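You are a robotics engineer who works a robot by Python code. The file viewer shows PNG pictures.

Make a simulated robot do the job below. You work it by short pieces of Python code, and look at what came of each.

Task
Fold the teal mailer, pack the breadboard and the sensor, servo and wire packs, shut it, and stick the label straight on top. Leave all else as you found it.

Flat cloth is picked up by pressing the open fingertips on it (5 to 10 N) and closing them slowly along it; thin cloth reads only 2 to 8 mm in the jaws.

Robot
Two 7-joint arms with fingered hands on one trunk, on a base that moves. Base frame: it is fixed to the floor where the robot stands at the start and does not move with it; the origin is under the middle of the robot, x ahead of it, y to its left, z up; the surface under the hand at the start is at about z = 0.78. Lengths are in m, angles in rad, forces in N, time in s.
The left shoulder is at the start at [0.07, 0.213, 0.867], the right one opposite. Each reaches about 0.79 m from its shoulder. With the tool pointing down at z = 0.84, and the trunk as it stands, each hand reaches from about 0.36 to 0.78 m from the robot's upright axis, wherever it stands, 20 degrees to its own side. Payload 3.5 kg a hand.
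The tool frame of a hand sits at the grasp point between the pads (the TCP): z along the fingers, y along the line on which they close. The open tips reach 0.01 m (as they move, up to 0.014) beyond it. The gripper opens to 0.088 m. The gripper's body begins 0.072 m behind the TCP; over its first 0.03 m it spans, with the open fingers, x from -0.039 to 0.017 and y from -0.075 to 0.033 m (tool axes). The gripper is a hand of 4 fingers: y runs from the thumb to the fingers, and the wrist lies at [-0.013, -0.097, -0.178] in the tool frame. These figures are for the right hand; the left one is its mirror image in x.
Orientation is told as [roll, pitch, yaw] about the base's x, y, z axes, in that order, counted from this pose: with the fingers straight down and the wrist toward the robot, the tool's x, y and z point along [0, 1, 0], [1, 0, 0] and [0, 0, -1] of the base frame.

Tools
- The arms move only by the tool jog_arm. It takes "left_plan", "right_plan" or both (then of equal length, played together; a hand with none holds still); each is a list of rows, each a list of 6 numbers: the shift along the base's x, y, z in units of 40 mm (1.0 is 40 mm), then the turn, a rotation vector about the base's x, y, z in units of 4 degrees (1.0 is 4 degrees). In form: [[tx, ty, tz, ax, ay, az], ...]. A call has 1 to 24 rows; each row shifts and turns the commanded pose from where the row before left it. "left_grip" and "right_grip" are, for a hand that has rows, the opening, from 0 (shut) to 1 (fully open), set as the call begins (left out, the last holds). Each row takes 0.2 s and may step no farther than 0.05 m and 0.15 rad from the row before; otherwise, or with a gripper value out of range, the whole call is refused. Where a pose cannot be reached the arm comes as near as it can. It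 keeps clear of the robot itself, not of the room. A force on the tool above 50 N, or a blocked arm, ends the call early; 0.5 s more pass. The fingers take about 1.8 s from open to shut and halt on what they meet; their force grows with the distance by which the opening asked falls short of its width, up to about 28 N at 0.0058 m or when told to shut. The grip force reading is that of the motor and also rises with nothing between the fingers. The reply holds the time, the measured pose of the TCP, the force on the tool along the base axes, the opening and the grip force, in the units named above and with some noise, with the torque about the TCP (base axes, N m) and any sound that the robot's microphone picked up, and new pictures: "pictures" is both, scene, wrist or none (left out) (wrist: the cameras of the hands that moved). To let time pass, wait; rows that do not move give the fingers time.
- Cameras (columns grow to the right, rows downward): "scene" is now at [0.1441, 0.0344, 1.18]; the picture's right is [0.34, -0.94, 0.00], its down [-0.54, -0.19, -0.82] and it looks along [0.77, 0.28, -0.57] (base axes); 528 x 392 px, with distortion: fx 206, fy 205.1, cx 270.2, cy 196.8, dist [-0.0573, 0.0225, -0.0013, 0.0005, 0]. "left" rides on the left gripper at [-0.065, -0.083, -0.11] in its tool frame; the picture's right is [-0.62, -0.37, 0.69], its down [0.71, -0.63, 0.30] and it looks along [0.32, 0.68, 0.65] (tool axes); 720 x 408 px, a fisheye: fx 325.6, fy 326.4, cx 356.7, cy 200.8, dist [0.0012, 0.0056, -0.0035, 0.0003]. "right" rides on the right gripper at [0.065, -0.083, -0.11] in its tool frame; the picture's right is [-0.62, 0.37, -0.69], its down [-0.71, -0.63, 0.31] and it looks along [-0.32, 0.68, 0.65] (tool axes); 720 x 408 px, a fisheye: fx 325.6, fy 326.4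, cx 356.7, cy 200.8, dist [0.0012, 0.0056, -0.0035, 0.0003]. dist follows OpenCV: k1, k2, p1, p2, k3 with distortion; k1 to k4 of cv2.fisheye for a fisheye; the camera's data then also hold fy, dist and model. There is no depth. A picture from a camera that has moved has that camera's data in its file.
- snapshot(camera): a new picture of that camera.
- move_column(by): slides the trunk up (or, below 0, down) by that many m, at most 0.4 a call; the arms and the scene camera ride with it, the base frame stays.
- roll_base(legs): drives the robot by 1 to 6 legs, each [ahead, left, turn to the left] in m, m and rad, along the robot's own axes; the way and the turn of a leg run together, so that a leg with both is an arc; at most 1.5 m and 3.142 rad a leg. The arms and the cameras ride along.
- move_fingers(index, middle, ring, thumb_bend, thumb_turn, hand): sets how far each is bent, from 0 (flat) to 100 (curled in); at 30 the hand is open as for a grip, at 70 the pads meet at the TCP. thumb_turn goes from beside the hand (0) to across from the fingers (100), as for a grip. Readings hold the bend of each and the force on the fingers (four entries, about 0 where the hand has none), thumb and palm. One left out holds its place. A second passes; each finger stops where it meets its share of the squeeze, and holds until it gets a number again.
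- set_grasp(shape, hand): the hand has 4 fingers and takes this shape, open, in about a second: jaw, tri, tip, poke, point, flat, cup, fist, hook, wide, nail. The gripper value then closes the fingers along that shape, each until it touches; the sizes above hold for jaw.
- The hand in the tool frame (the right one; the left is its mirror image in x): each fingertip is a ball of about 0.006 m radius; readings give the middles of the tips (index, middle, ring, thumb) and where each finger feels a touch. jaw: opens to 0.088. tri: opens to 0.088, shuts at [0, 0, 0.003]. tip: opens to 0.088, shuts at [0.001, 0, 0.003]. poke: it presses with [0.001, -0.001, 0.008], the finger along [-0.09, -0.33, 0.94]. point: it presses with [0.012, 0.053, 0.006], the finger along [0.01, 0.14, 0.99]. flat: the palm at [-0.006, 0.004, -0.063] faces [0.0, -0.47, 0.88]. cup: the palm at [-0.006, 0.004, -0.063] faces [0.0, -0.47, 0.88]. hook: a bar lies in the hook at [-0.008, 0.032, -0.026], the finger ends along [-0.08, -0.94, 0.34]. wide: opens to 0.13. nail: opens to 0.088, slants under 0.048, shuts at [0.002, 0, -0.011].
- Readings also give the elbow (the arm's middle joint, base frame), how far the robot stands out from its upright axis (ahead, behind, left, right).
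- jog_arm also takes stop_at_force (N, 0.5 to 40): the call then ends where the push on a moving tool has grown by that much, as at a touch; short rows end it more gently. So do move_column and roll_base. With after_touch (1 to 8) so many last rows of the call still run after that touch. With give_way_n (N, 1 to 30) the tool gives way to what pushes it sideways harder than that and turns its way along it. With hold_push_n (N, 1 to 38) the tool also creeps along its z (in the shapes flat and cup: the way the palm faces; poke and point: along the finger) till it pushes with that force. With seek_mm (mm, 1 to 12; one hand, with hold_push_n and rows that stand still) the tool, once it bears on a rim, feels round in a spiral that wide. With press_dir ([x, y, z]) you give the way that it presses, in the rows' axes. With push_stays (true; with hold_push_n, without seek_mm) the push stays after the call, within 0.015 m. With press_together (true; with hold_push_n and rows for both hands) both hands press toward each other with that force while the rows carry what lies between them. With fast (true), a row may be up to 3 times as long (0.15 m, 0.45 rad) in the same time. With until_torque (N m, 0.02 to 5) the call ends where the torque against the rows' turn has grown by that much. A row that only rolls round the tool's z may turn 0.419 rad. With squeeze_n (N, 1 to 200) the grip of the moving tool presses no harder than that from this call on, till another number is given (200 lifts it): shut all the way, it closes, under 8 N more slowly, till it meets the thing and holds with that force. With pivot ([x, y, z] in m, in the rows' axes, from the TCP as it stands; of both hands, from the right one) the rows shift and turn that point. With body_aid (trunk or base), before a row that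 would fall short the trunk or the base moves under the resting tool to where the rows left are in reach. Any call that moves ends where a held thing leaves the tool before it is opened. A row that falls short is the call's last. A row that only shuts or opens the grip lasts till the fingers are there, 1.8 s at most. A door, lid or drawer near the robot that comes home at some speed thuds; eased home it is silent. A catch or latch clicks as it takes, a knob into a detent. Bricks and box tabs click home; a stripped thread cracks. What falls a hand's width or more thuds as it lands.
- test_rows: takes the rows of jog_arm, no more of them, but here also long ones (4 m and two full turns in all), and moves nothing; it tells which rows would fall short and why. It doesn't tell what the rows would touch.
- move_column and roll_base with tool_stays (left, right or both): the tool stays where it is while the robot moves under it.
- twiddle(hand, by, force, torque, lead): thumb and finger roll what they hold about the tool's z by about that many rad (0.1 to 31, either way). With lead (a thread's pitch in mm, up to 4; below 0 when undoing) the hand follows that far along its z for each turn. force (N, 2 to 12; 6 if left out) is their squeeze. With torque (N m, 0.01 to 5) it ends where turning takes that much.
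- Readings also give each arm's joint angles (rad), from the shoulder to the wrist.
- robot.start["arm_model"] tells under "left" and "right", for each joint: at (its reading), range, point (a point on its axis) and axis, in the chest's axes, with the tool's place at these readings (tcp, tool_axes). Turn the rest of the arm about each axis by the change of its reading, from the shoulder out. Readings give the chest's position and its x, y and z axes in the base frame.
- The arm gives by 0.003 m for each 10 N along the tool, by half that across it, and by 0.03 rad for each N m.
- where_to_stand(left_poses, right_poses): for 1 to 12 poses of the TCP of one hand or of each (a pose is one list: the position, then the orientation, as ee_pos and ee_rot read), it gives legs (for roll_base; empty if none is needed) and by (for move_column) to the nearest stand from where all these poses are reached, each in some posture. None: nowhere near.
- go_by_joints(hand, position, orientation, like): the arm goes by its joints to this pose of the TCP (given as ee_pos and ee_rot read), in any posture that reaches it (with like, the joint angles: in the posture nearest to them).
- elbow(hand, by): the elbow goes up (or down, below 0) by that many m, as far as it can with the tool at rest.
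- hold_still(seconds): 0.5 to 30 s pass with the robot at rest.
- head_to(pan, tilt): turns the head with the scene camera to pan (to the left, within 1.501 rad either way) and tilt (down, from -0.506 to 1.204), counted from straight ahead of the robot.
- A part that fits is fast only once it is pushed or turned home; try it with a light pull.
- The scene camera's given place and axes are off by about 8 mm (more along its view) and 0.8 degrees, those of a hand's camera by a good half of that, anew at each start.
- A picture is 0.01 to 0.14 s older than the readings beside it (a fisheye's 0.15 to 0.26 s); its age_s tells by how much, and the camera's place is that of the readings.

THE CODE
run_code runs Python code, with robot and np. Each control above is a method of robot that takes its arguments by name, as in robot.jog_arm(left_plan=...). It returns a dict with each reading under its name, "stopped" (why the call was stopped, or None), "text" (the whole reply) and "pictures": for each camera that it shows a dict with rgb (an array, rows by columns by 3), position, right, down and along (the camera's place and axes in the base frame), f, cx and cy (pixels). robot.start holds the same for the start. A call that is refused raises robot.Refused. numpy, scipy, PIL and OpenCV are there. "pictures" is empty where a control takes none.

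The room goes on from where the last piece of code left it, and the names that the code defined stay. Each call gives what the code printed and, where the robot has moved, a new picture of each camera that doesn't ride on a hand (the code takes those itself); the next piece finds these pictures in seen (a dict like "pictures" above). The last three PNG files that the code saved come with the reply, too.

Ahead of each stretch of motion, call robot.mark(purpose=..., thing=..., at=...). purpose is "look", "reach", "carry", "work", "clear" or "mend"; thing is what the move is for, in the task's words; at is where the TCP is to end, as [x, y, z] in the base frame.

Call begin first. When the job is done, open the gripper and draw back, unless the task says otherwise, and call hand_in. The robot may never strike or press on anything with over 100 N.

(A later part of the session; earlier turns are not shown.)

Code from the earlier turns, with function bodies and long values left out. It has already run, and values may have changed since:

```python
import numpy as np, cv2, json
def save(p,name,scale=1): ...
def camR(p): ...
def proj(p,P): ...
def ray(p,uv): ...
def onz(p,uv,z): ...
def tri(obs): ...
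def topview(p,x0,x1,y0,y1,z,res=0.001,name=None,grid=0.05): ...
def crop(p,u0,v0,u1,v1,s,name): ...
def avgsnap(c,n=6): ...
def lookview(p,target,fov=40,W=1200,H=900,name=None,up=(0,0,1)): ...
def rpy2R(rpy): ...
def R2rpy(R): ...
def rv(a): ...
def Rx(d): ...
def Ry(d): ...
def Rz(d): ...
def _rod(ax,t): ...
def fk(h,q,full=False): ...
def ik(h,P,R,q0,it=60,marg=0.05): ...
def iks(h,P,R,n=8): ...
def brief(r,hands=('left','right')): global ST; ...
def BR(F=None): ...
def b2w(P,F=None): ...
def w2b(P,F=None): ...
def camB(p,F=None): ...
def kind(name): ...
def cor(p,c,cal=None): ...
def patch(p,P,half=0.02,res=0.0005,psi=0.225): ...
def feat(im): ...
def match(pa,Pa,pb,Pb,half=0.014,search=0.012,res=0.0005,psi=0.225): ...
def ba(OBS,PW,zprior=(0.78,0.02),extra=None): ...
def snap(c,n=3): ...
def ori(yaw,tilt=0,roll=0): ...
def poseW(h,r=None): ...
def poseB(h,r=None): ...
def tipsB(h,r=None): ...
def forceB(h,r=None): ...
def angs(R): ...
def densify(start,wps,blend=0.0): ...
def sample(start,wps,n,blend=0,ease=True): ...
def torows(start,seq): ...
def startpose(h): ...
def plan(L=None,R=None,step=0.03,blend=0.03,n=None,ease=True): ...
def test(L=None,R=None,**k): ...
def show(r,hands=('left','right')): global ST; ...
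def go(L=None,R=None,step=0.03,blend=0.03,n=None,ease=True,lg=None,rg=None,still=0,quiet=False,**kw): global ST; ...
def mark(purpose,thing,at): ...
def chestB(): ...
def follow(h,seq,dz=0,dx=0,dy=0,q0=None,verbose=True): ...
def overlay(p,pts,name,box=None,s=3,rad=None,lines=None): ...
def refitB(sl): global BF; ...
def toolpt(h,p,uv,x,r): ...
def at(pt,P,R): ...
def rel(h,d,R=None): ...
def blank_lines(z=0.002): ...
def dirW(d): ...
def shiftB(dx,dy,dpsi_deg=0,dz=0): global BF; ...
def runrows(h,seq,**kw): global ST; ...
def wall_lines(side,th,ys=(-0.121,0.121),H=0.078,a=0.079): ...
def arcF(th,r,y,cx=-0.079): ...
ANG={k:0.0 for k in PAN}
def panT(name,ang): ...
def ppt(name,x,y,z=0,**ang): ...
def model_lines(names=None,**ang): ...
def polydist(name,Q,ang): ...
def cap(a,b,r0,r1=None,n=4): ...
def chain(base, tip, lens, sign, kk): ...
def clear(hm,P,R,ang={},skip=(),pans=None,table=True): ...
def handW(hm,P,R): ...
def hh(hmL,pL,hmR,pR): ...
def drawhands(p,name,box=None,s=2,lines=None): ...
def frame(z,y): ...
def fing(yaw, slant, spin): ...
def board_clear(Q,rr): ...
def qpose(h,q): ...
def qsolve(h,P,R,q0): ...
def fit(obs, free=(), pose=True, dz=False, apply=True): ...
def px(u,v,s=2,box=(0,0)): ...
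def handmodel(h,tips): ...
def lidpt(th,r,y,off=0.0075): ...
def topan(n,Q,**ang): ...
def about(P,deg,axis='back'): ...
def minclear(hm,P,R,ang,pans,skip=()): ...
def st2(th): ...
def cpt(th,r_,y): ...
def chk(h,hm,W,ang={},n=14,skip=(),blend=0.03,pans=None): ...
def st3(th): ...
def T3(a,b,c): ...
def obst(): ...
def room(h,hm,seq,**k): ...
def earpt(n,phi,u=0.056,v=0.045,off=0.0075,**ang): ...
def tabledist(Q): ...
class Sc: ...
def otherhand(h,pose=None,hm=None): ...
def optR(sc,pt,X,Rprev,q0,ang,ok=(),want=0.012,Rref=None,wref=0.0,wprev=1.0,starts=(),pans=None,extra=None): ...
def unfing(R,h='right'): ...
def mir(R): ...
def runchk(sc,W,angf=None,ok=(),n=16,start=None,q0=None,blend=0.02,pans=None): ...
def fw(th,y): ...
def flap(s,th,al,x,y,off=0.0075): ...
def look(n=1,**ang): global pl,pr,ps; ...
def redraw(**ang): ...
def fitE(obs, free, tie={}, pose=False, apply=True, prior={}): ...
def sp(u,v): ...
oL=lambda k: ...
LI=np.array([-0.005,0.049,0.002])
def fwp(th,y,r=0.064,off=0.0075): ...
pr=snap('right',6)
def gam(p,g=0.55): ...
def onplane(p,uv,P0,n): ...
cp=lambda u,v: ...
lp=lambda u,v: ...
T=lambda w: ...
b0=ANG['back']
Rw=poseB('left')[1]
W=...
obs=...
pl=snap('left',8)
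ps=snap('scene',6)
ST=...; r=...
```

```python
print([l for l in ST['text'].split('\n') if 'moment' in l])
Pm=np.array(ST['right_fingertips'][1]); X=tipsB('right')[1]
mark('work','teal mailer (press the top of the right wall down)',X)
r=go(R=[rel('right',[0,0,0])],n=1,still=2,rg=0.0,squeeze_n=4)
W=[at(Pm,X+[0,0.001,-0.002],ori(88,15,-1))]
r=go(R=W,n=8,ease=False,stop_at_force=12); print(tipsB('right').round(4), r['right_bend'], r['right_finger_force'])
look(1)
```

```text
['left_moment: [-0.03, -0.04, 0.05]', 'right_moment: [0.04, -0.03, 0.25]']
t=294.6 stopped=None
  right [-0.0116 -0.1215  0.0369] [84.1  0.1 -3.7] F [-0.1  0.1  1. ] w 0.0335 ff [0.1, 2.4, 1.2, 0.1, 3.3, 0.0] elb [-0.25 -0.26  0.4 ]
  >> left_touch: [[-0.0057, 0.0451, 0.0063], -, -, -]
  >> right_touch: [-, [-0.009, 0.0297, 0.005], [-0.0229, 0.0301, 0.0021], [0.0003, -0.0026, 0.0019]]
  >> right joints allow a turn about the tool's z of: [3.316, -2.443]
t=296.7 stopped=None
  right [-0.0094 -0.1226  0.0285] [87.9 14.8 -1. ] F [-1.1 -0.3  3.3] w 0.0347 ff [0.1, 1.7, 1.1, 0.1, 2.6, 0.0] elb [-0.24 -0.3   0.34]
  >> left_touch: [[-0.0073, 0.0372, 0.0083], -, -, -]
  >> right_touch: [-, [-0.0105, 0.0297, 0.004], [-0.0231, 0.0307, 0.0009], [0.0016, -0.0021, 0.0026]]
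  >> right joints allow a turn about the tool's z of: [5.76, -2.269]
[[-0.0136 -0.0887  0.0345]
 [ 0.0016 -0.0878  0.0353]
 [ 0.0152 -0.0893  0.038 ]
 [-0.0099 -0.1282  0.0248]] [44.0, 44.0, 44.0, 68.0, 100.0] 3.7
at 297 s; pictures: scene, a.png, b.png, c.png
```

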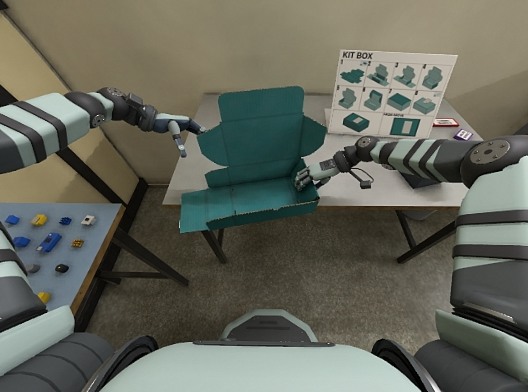

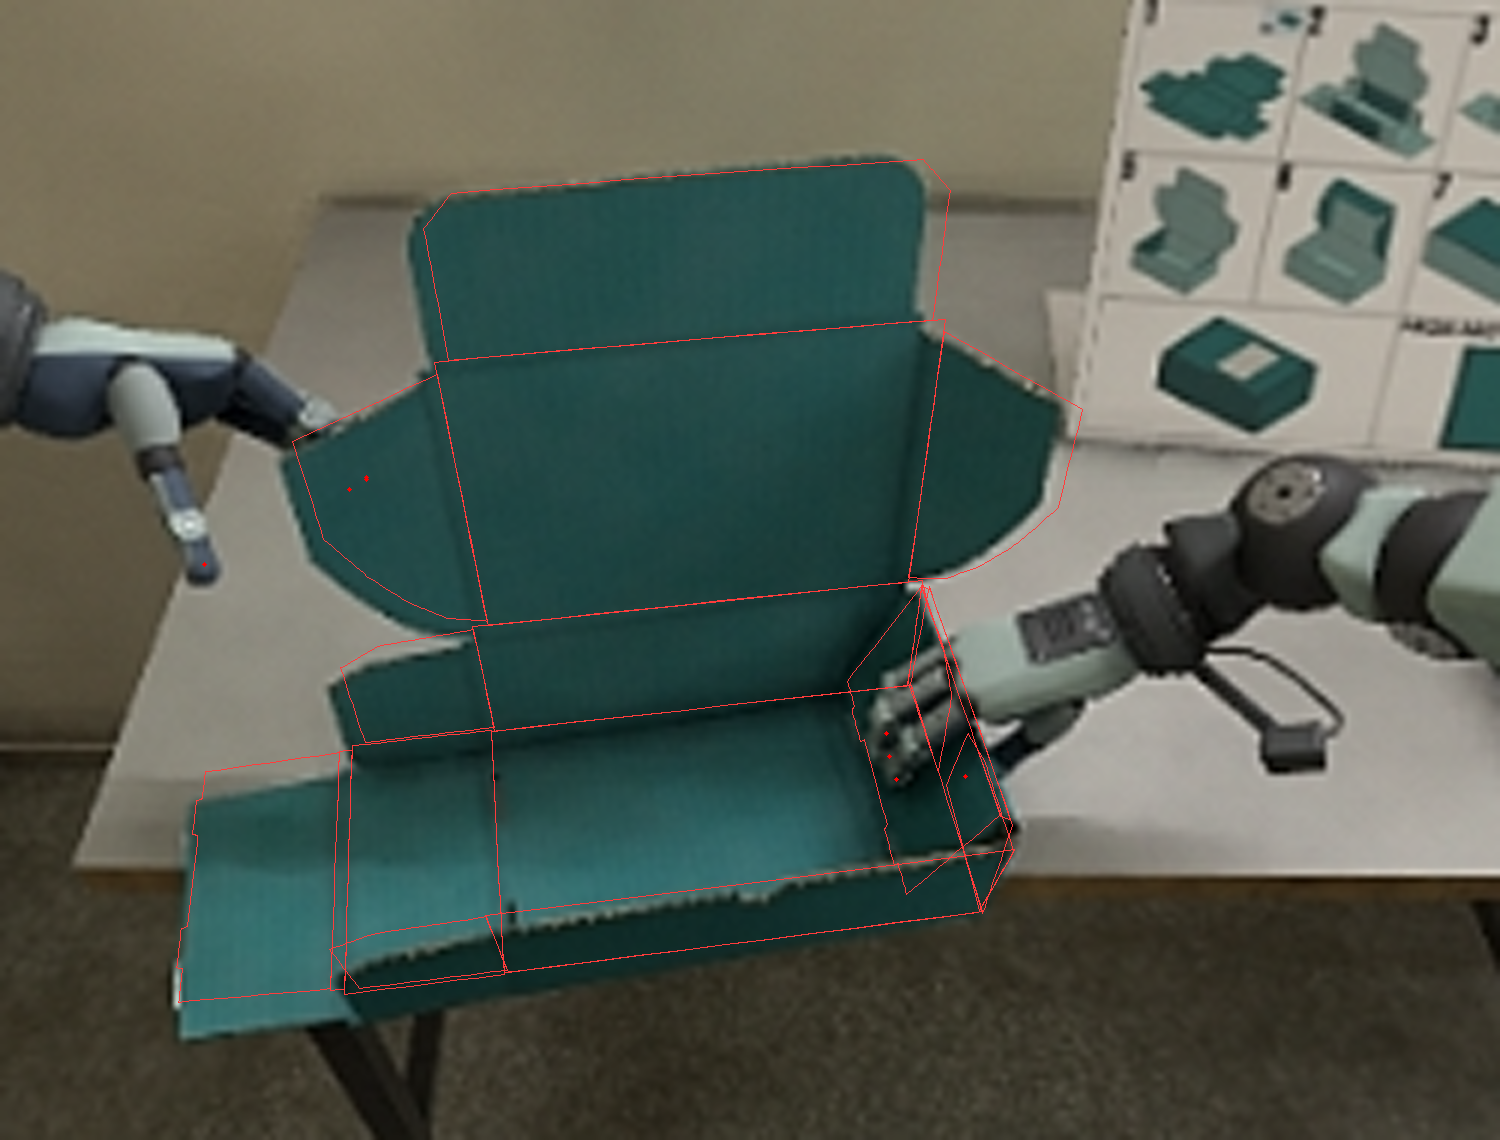

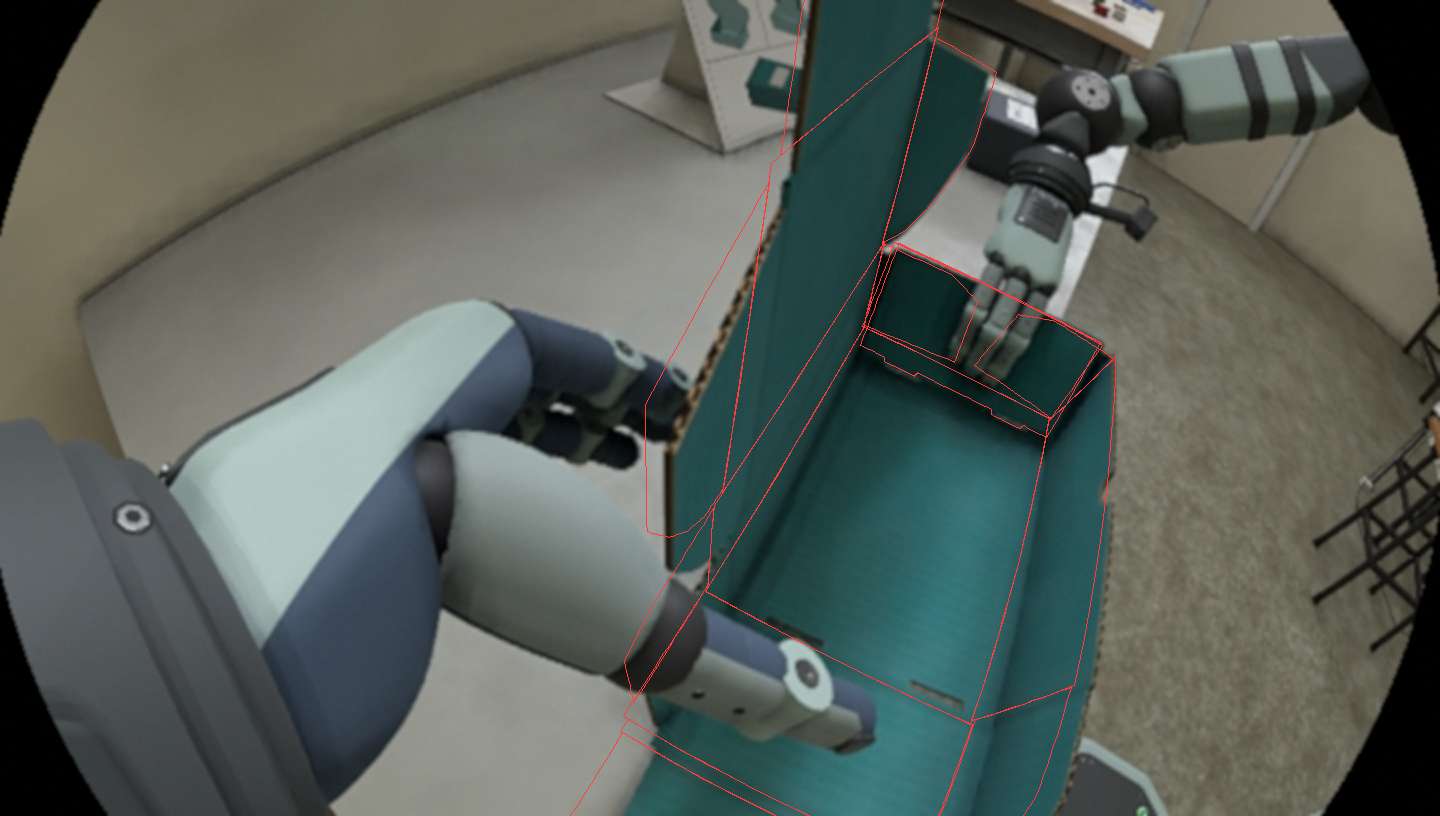

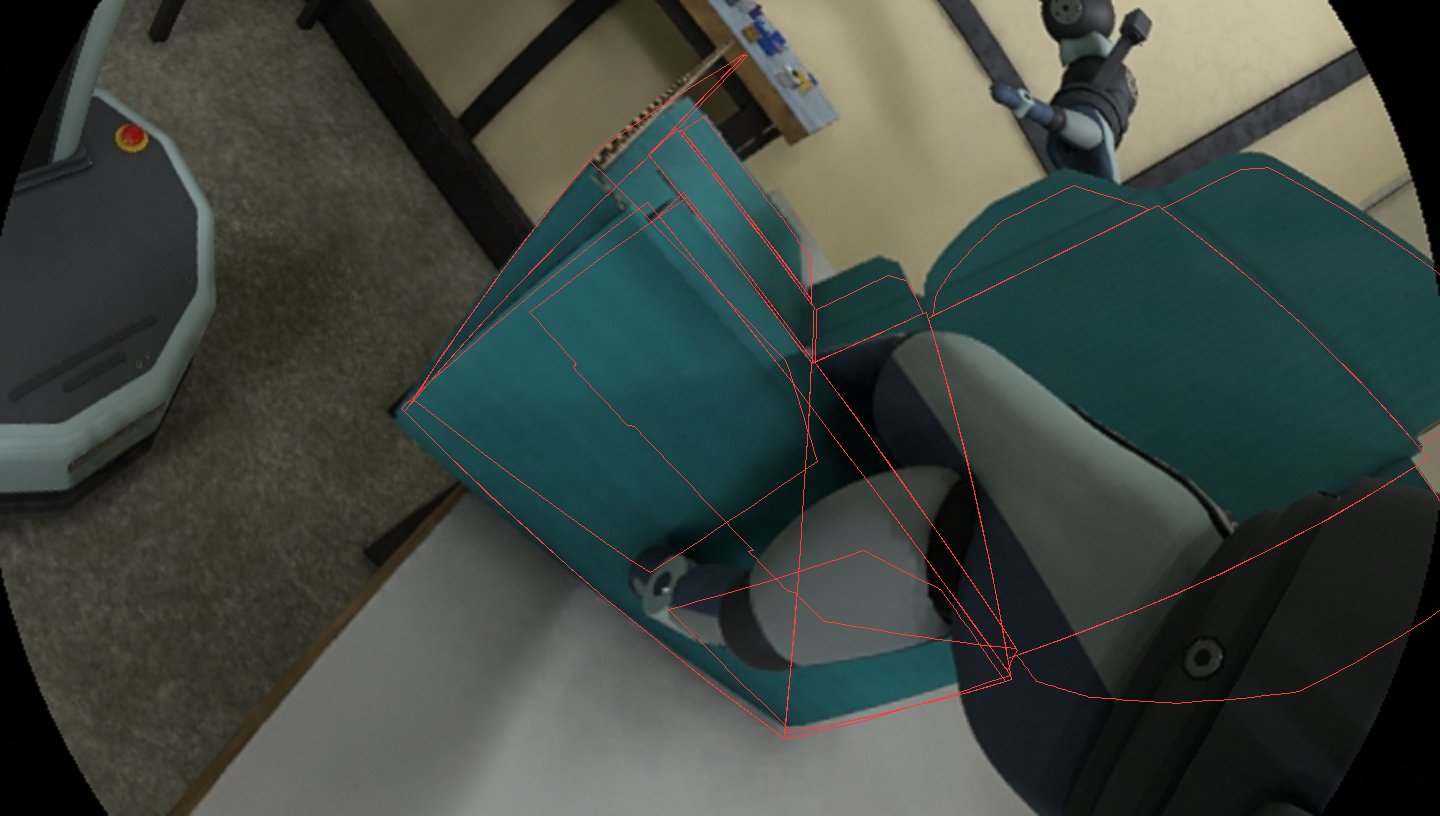

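```python
r=go(R=[rel('right',[0,-0.001,-0.010])],n=5,ease=False,stop_at_force=18); print(tipsB('right').round(4), r['right_bend'], r['right_finger_force'],r['right_moment'])
obs=None
look(1)
```

```text
t=298.0 stopped=None
  right [-0.0106 -0.1226  0.0217] [88.  15.2 -1.4] F [-0.6  2.   5.9] w 0.0343 ff [1.4, 2.6, 1.8, 0.0, 1.3, 0.0] elb [-0.24 -0.3   0.34]
  >> right_touch: [[0.0073, 0.0204, -0.056], [-0.01, 0.0315, 0.0019], [-0.0233, 0.0321, 0.0014], [0.0014, -0.0024, 0.0031]]
  >> right joints allow a turn about the tool's z of: [3.665, -2.269]
[[-0.0147 -0.0887  0.0278]
 [ 0.0005 -0.0888  0.0287]
 [ 0.0137 -0.088   0.0318]
 [-0.0111 -0.1281  0.0179]] [43.0, 44.0, 43.0, 69.0, 100.0] 4.2 [0.06, -0.05, 0.05]
at 298 s; pictures: scene, a.png, b.png, c.png
```

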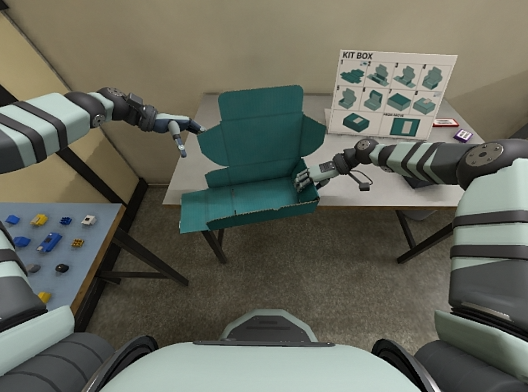

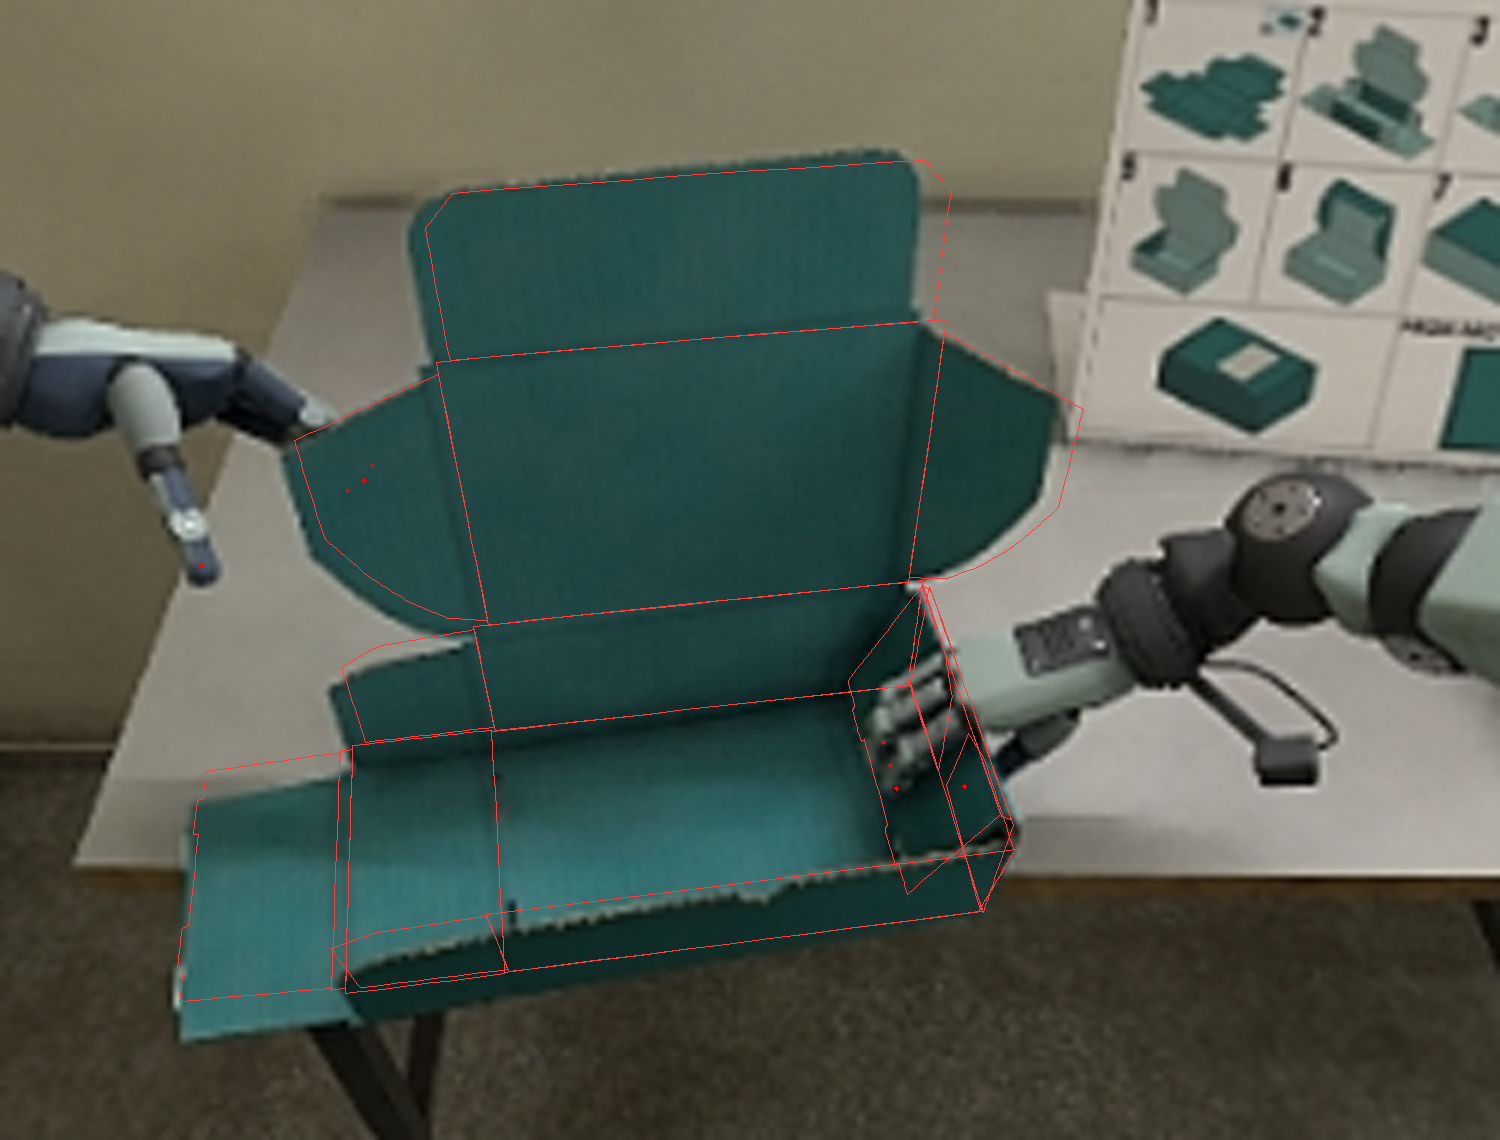

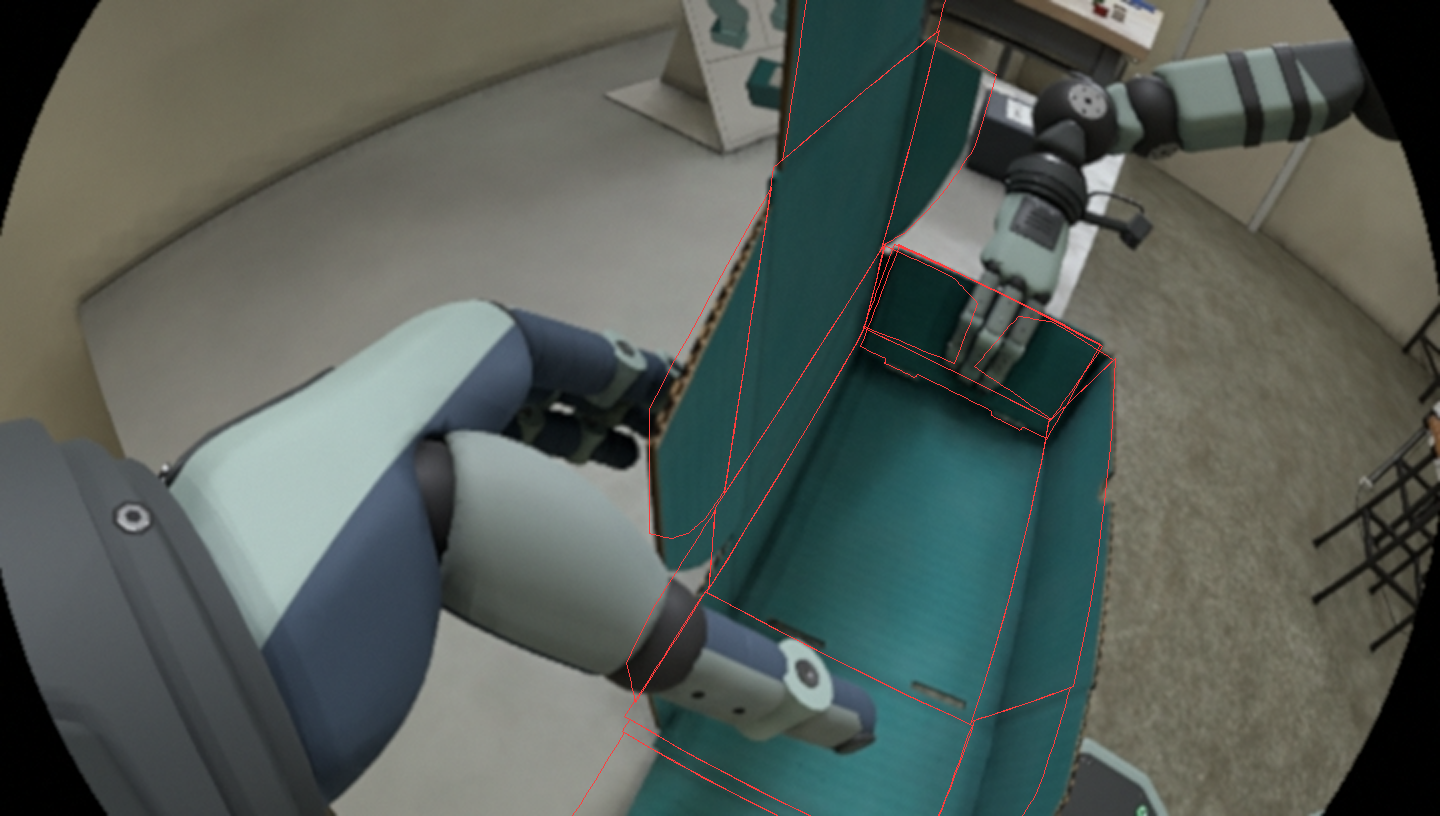

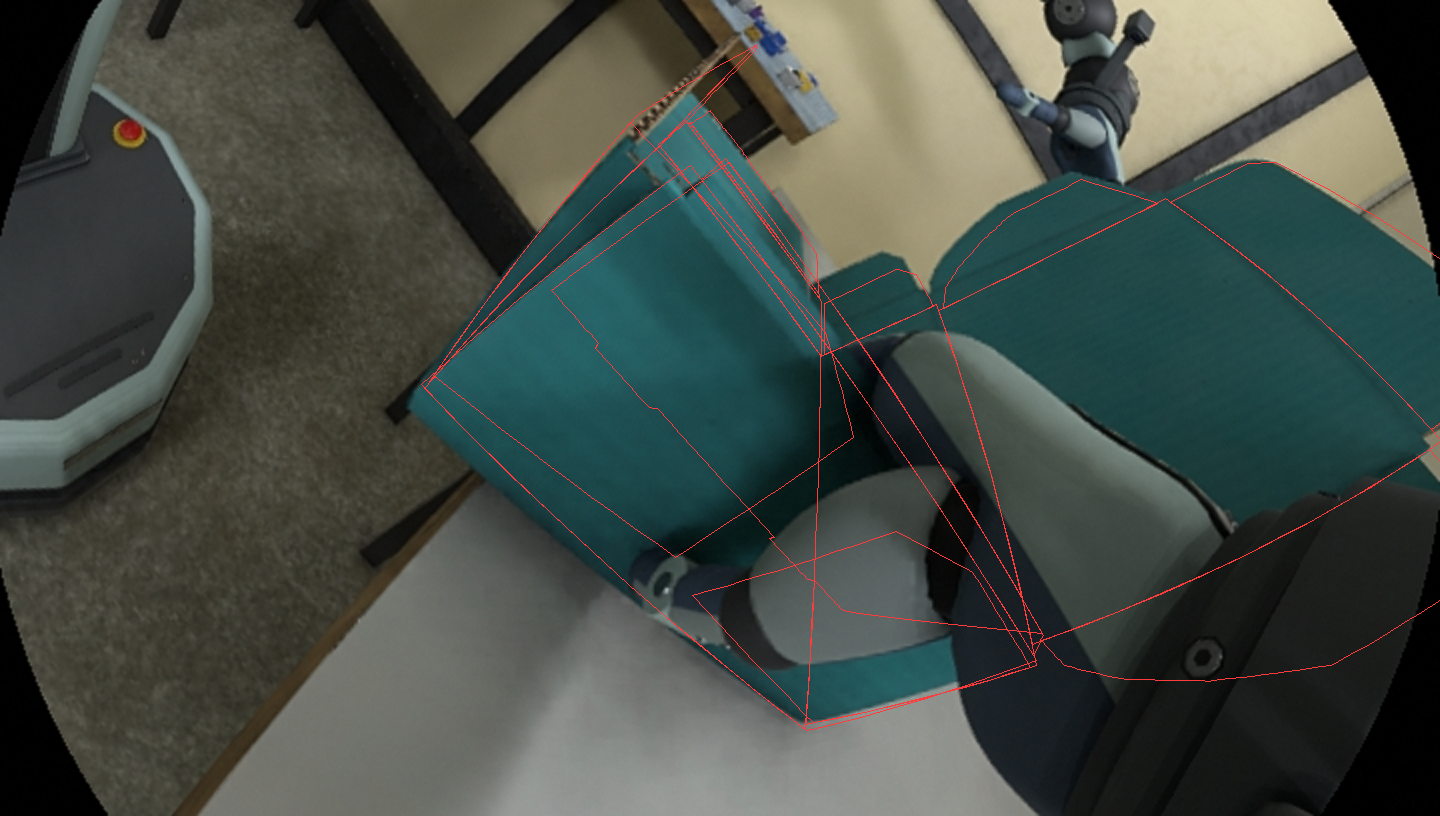

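```python
r=go(R=[rel('right',[0,0,0])],n=1,still=7,hold_push_n=22,press_dir=[0,0,-1],push_stays=True); print(tipsB('right').round(4), r['right_bend'], r['right_finger_force'],r['right_moment'])
look(2)
overlay(gam(pl,0.45),[],'a.png',box=(410,100,570,240),s=8)
```

```text
t=299.8 stopped=None
  right [-0.0101 -0.1223  0.0166] [88.3 15.3 -2.1] F [-1.3  2.1 21.1] w 0.0367 ff [5.6, 2.2, 5.3, 0.1, 2.8, 8.5] elb [-0.24 -0.3   0.33]
  >> right_touch: [[0.0087, 0.0208, -0.06], [-0.0106, 0.0312, 0.0024], [-0.0254, 0.0239, -0.0581], [0.0004, -0.0026, 0.0022]]
  >> right joints allow a turn about the tool's z of: [3.665, -2.269]
[[-0.0144 -0.0885  0.0227]
 [-0.0006 -0.0883  0.0233]
 [ 0.0141 -0.0878  0.027 ]
 [-0.0104 -0.1289  0.014 ]] [43.0, 43.0, 43.0, 67.0, 100.0] 3.7 [0.0, -0.07, 0.09]
at 300 s; pictures: scene, b.png, c.png, a.png
```

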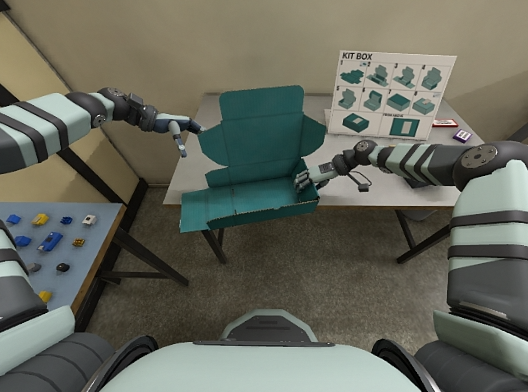

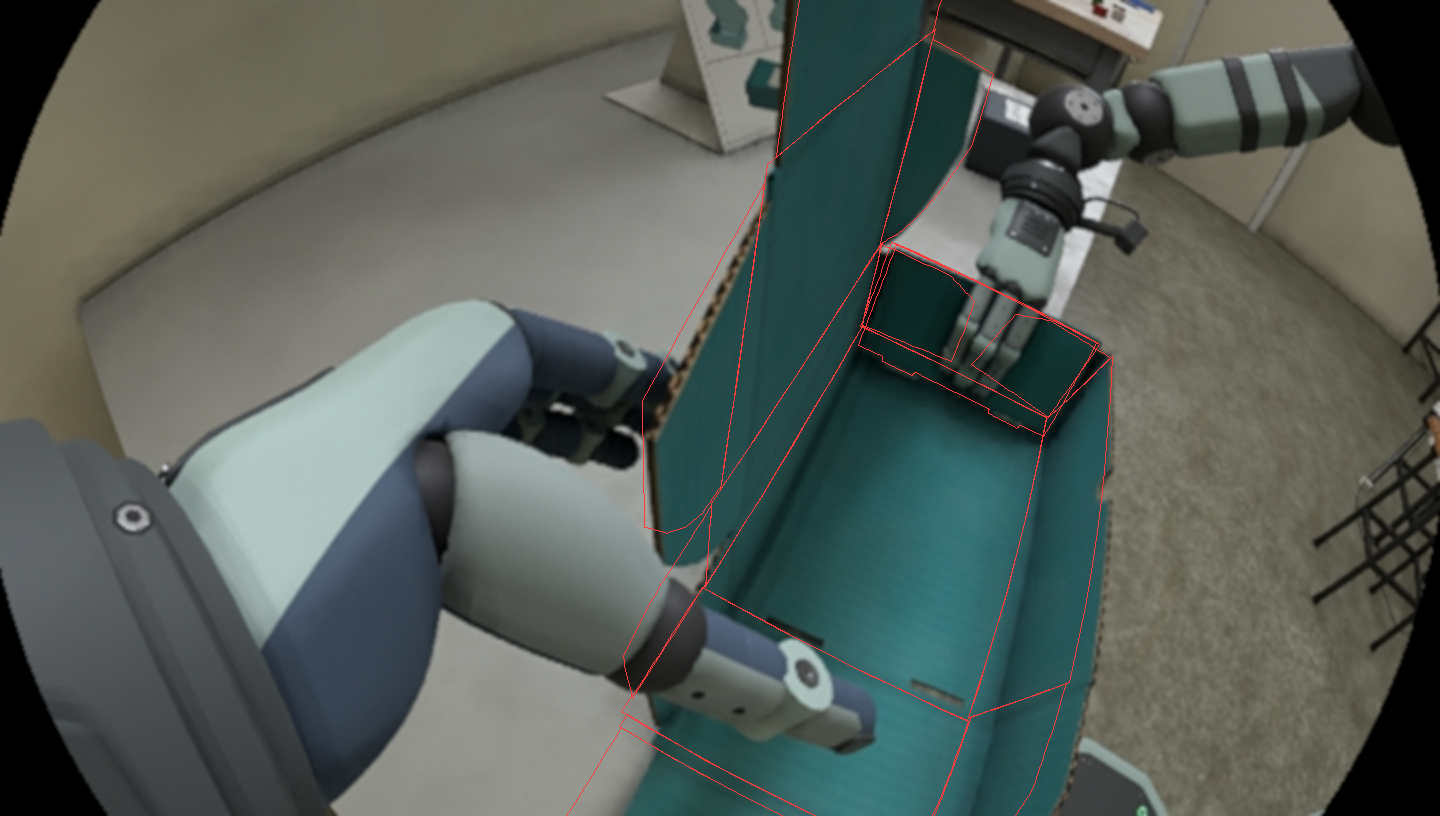

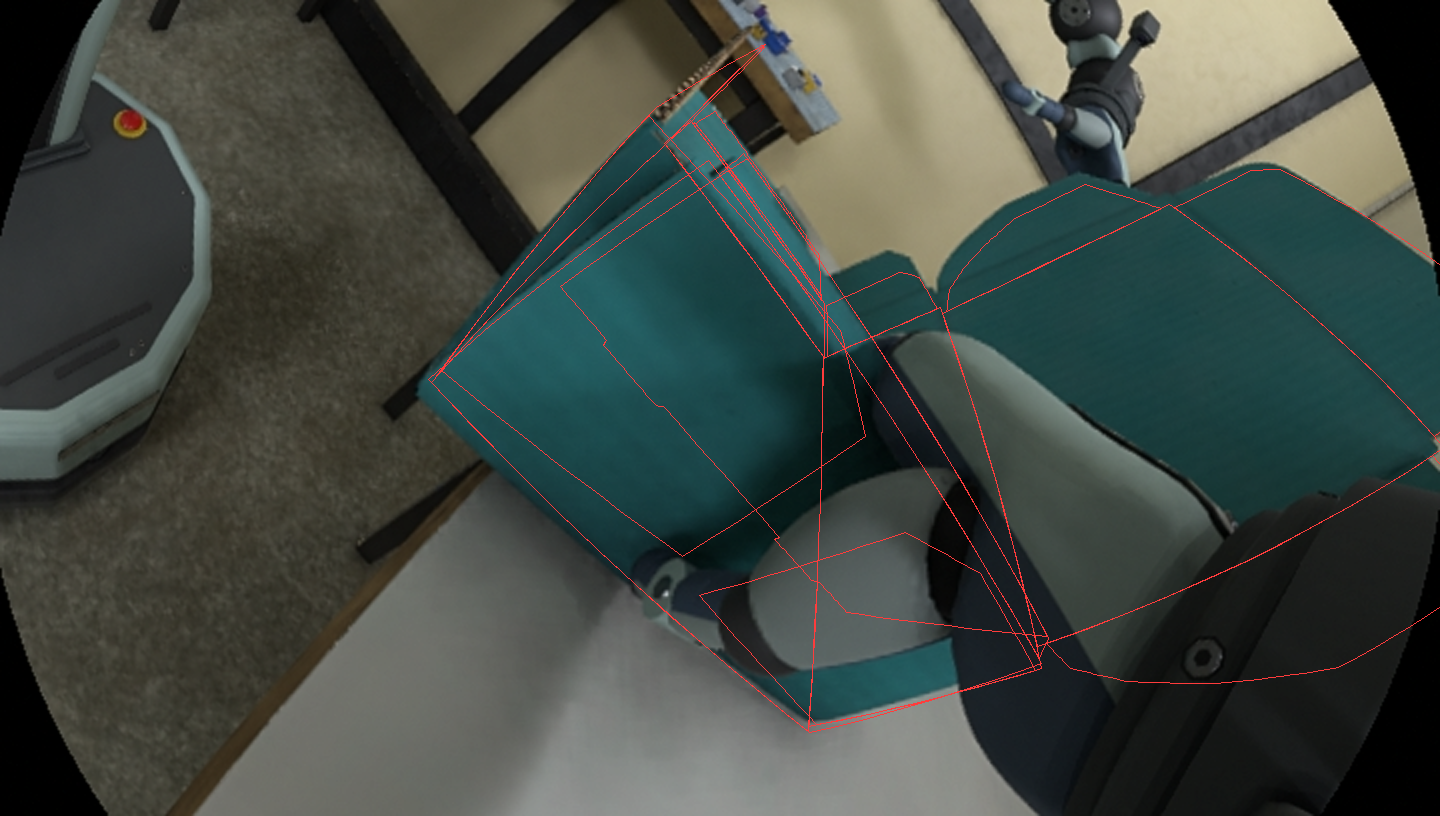

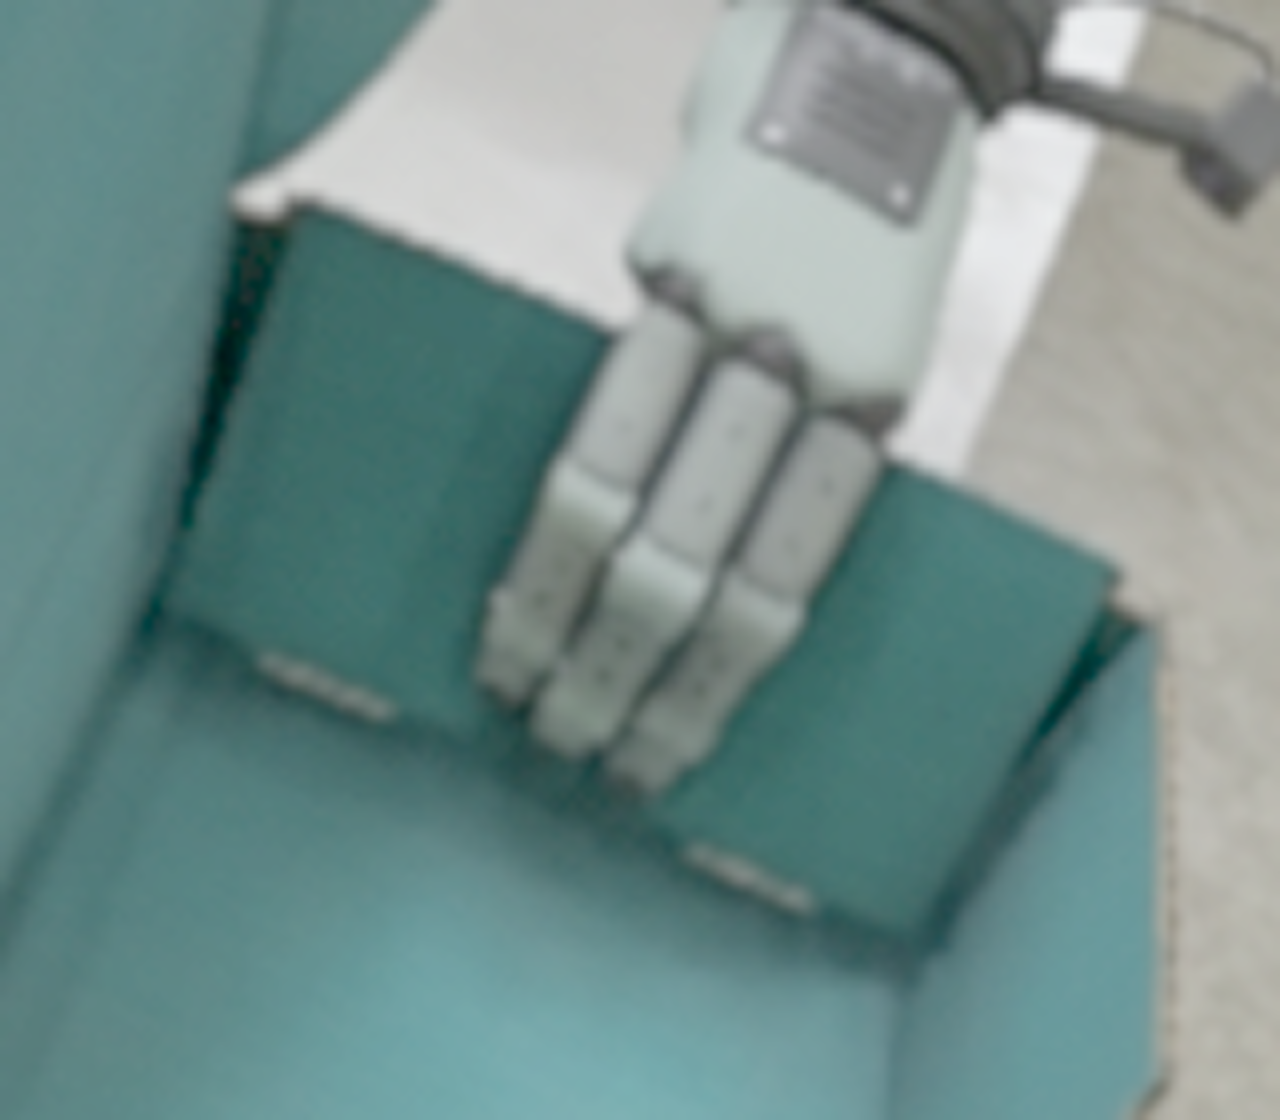

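```python
overlay(ps,[], 'a.png', box=(150,60,400,250), s=6)
obs=[(ps,'inL',(-0.073,0.284),sp(181,1040)),(ps,'inL',(0.073,0.284),sp(192,802)),(ps,'bearL',(0.139,0.194),sp(329,688)),(ps,'fearL',(-0.139,0.194),sp(336,984)),(ps,'wingL',(0.281,0.181),sp(281,454)),(ps,'wingR',(0.281,-0.181),sp(1058,404)),(ps,'lid',(0.31,0.113),sp(418,368)),(ps,'lid',(0.31,-0.113),sp(920,311)),
 (pl,'inL',(0.073,0.284),(0.076,0.209),px(625,812)),(pl,'lid',(0.31,0.113),px(770,172)),(pl,'wingL',(0.281,0.181),px(655,437)),(pl,'front',(-0.157,-0.121),px(1110,356)),(pl,'wingR',(0.281,-0.181),px(982,70)),
 (pr,'inL',(-0.073,0.284),px(700,90)),(pr,'outR',(-0.08,-0.123,-0.0015),px(417,390)),(pr,'front',(-0.157,-0.121),px(653,117)),(pr,'wingL',(0.281,0.181),px(1080,173)),(pr,'bearL',(0.139,0.194),px(890,251))]
fitE(obs,['front','back','lid','wingR','wingL'],pose=True,prior={'lid':(0,1)})
print(topan('wingL',tipsB('left')[0]),tipsB('right').round(4))
Rw=poseB('left')[1]; c=topan('wingL',tipsB('left')[0]); b0=ANG['back']
W=[at(LI,ppt('wingL',c[0],c[1],-0.007,back=b,lid=l),Rw) for b,l in ((87,1.5),(91,3.5))]
mark('work','teal mailer (draw the back wall upright)',W[-1][0])
r=go(L=W,n=5,still=3); show(r,['right']); print(tipsB('right').round(4))
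look(2,back=89,lid=3)
```

```text
shift [-0.0069  0.0008] turn 3.16 {'front': 81.1, 'back': 83.4, 'lid': 0.6, 'wingR': 35.1, 'wingL': 2.9} res [ 0.6 -0.2  0.7  0.2  0.5  0.3  0.8 -1.3  0.2 -0.2  0.8 -0.9  0.9  0.2  1.   0.   2.  -1.2  3.9  0.3 -1.4  0.5 -2.1  0.4 -0.  -1.9 -0.8  0.2  0.4  0.7 -1.2
 -1.8 -0.2 -1.7 -0.4 -0.   0.   0.   0.6]
[ 0.2597  0.1441 -0.0131] [[-0.0123 -0.0888  0.0227]
 [ 0.0015 -0.0893  0.0233]
 [ 0.0161 -0.0896  0.027 ]
 [-0.0106 -0.1293  0.014 ]]
t=301.5 stopped=None
  left [0.0389 0.1805 0.1875] [-43.4  -9.5 -52.2] F [ 2.3  1.4 -0.7] w 0.0865 ff [2.4, 0.0, 0.0, 0.0, 0.0, 0.0] elb [-0.17  0.47  0.38]
  >> left_touch: [[-0.0057, 0.0493, 0.0051], -, -, -]
  >> right_touch: [[0.0068, 0.0202, -0.0602], [-0.0101, 0.0316, 0.0033], [-0.025, 0.0239, -0.0588], [0.0006, -0.0023, 0.0017]]
  >> left joints allow a turn about the tool's z of: [0.873, -2.094]
t=301.5 stopped=None
  right [-0.01   -0.1228  0.0164] [85.3 15.3 -2. ] F [-2.6 -0.1 20.6] w 0.0367 ff [2.6, 2.3, 6.8, 0.0, 2.2, 11.5] elb [-0.25 -0.29  0.33]
  >> left_touch: [[-0.0057, 0.0493, 0.0051], -, -, -]
  >> right_touch: [[0.0068, 0.0202, -0.0602], [-0.0101, 0.0316, 0.0033], [-0.025, 0.0239, -0.0588], [0.0006, -0.0023, 0.0017]]
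  >> left joints allow a turn about the tool's z of: [0.873, -2.094]
[[-0.0125 -0.0888  0.0225]
 [ 0.0013 -0.0892  0.0231]
 [ 0.0163 -0.0891  0.0274]
 [-0.0106 -0.1293  0.0138]]
at 302 s; pictures: scene, a.png, b.png, c.png
```

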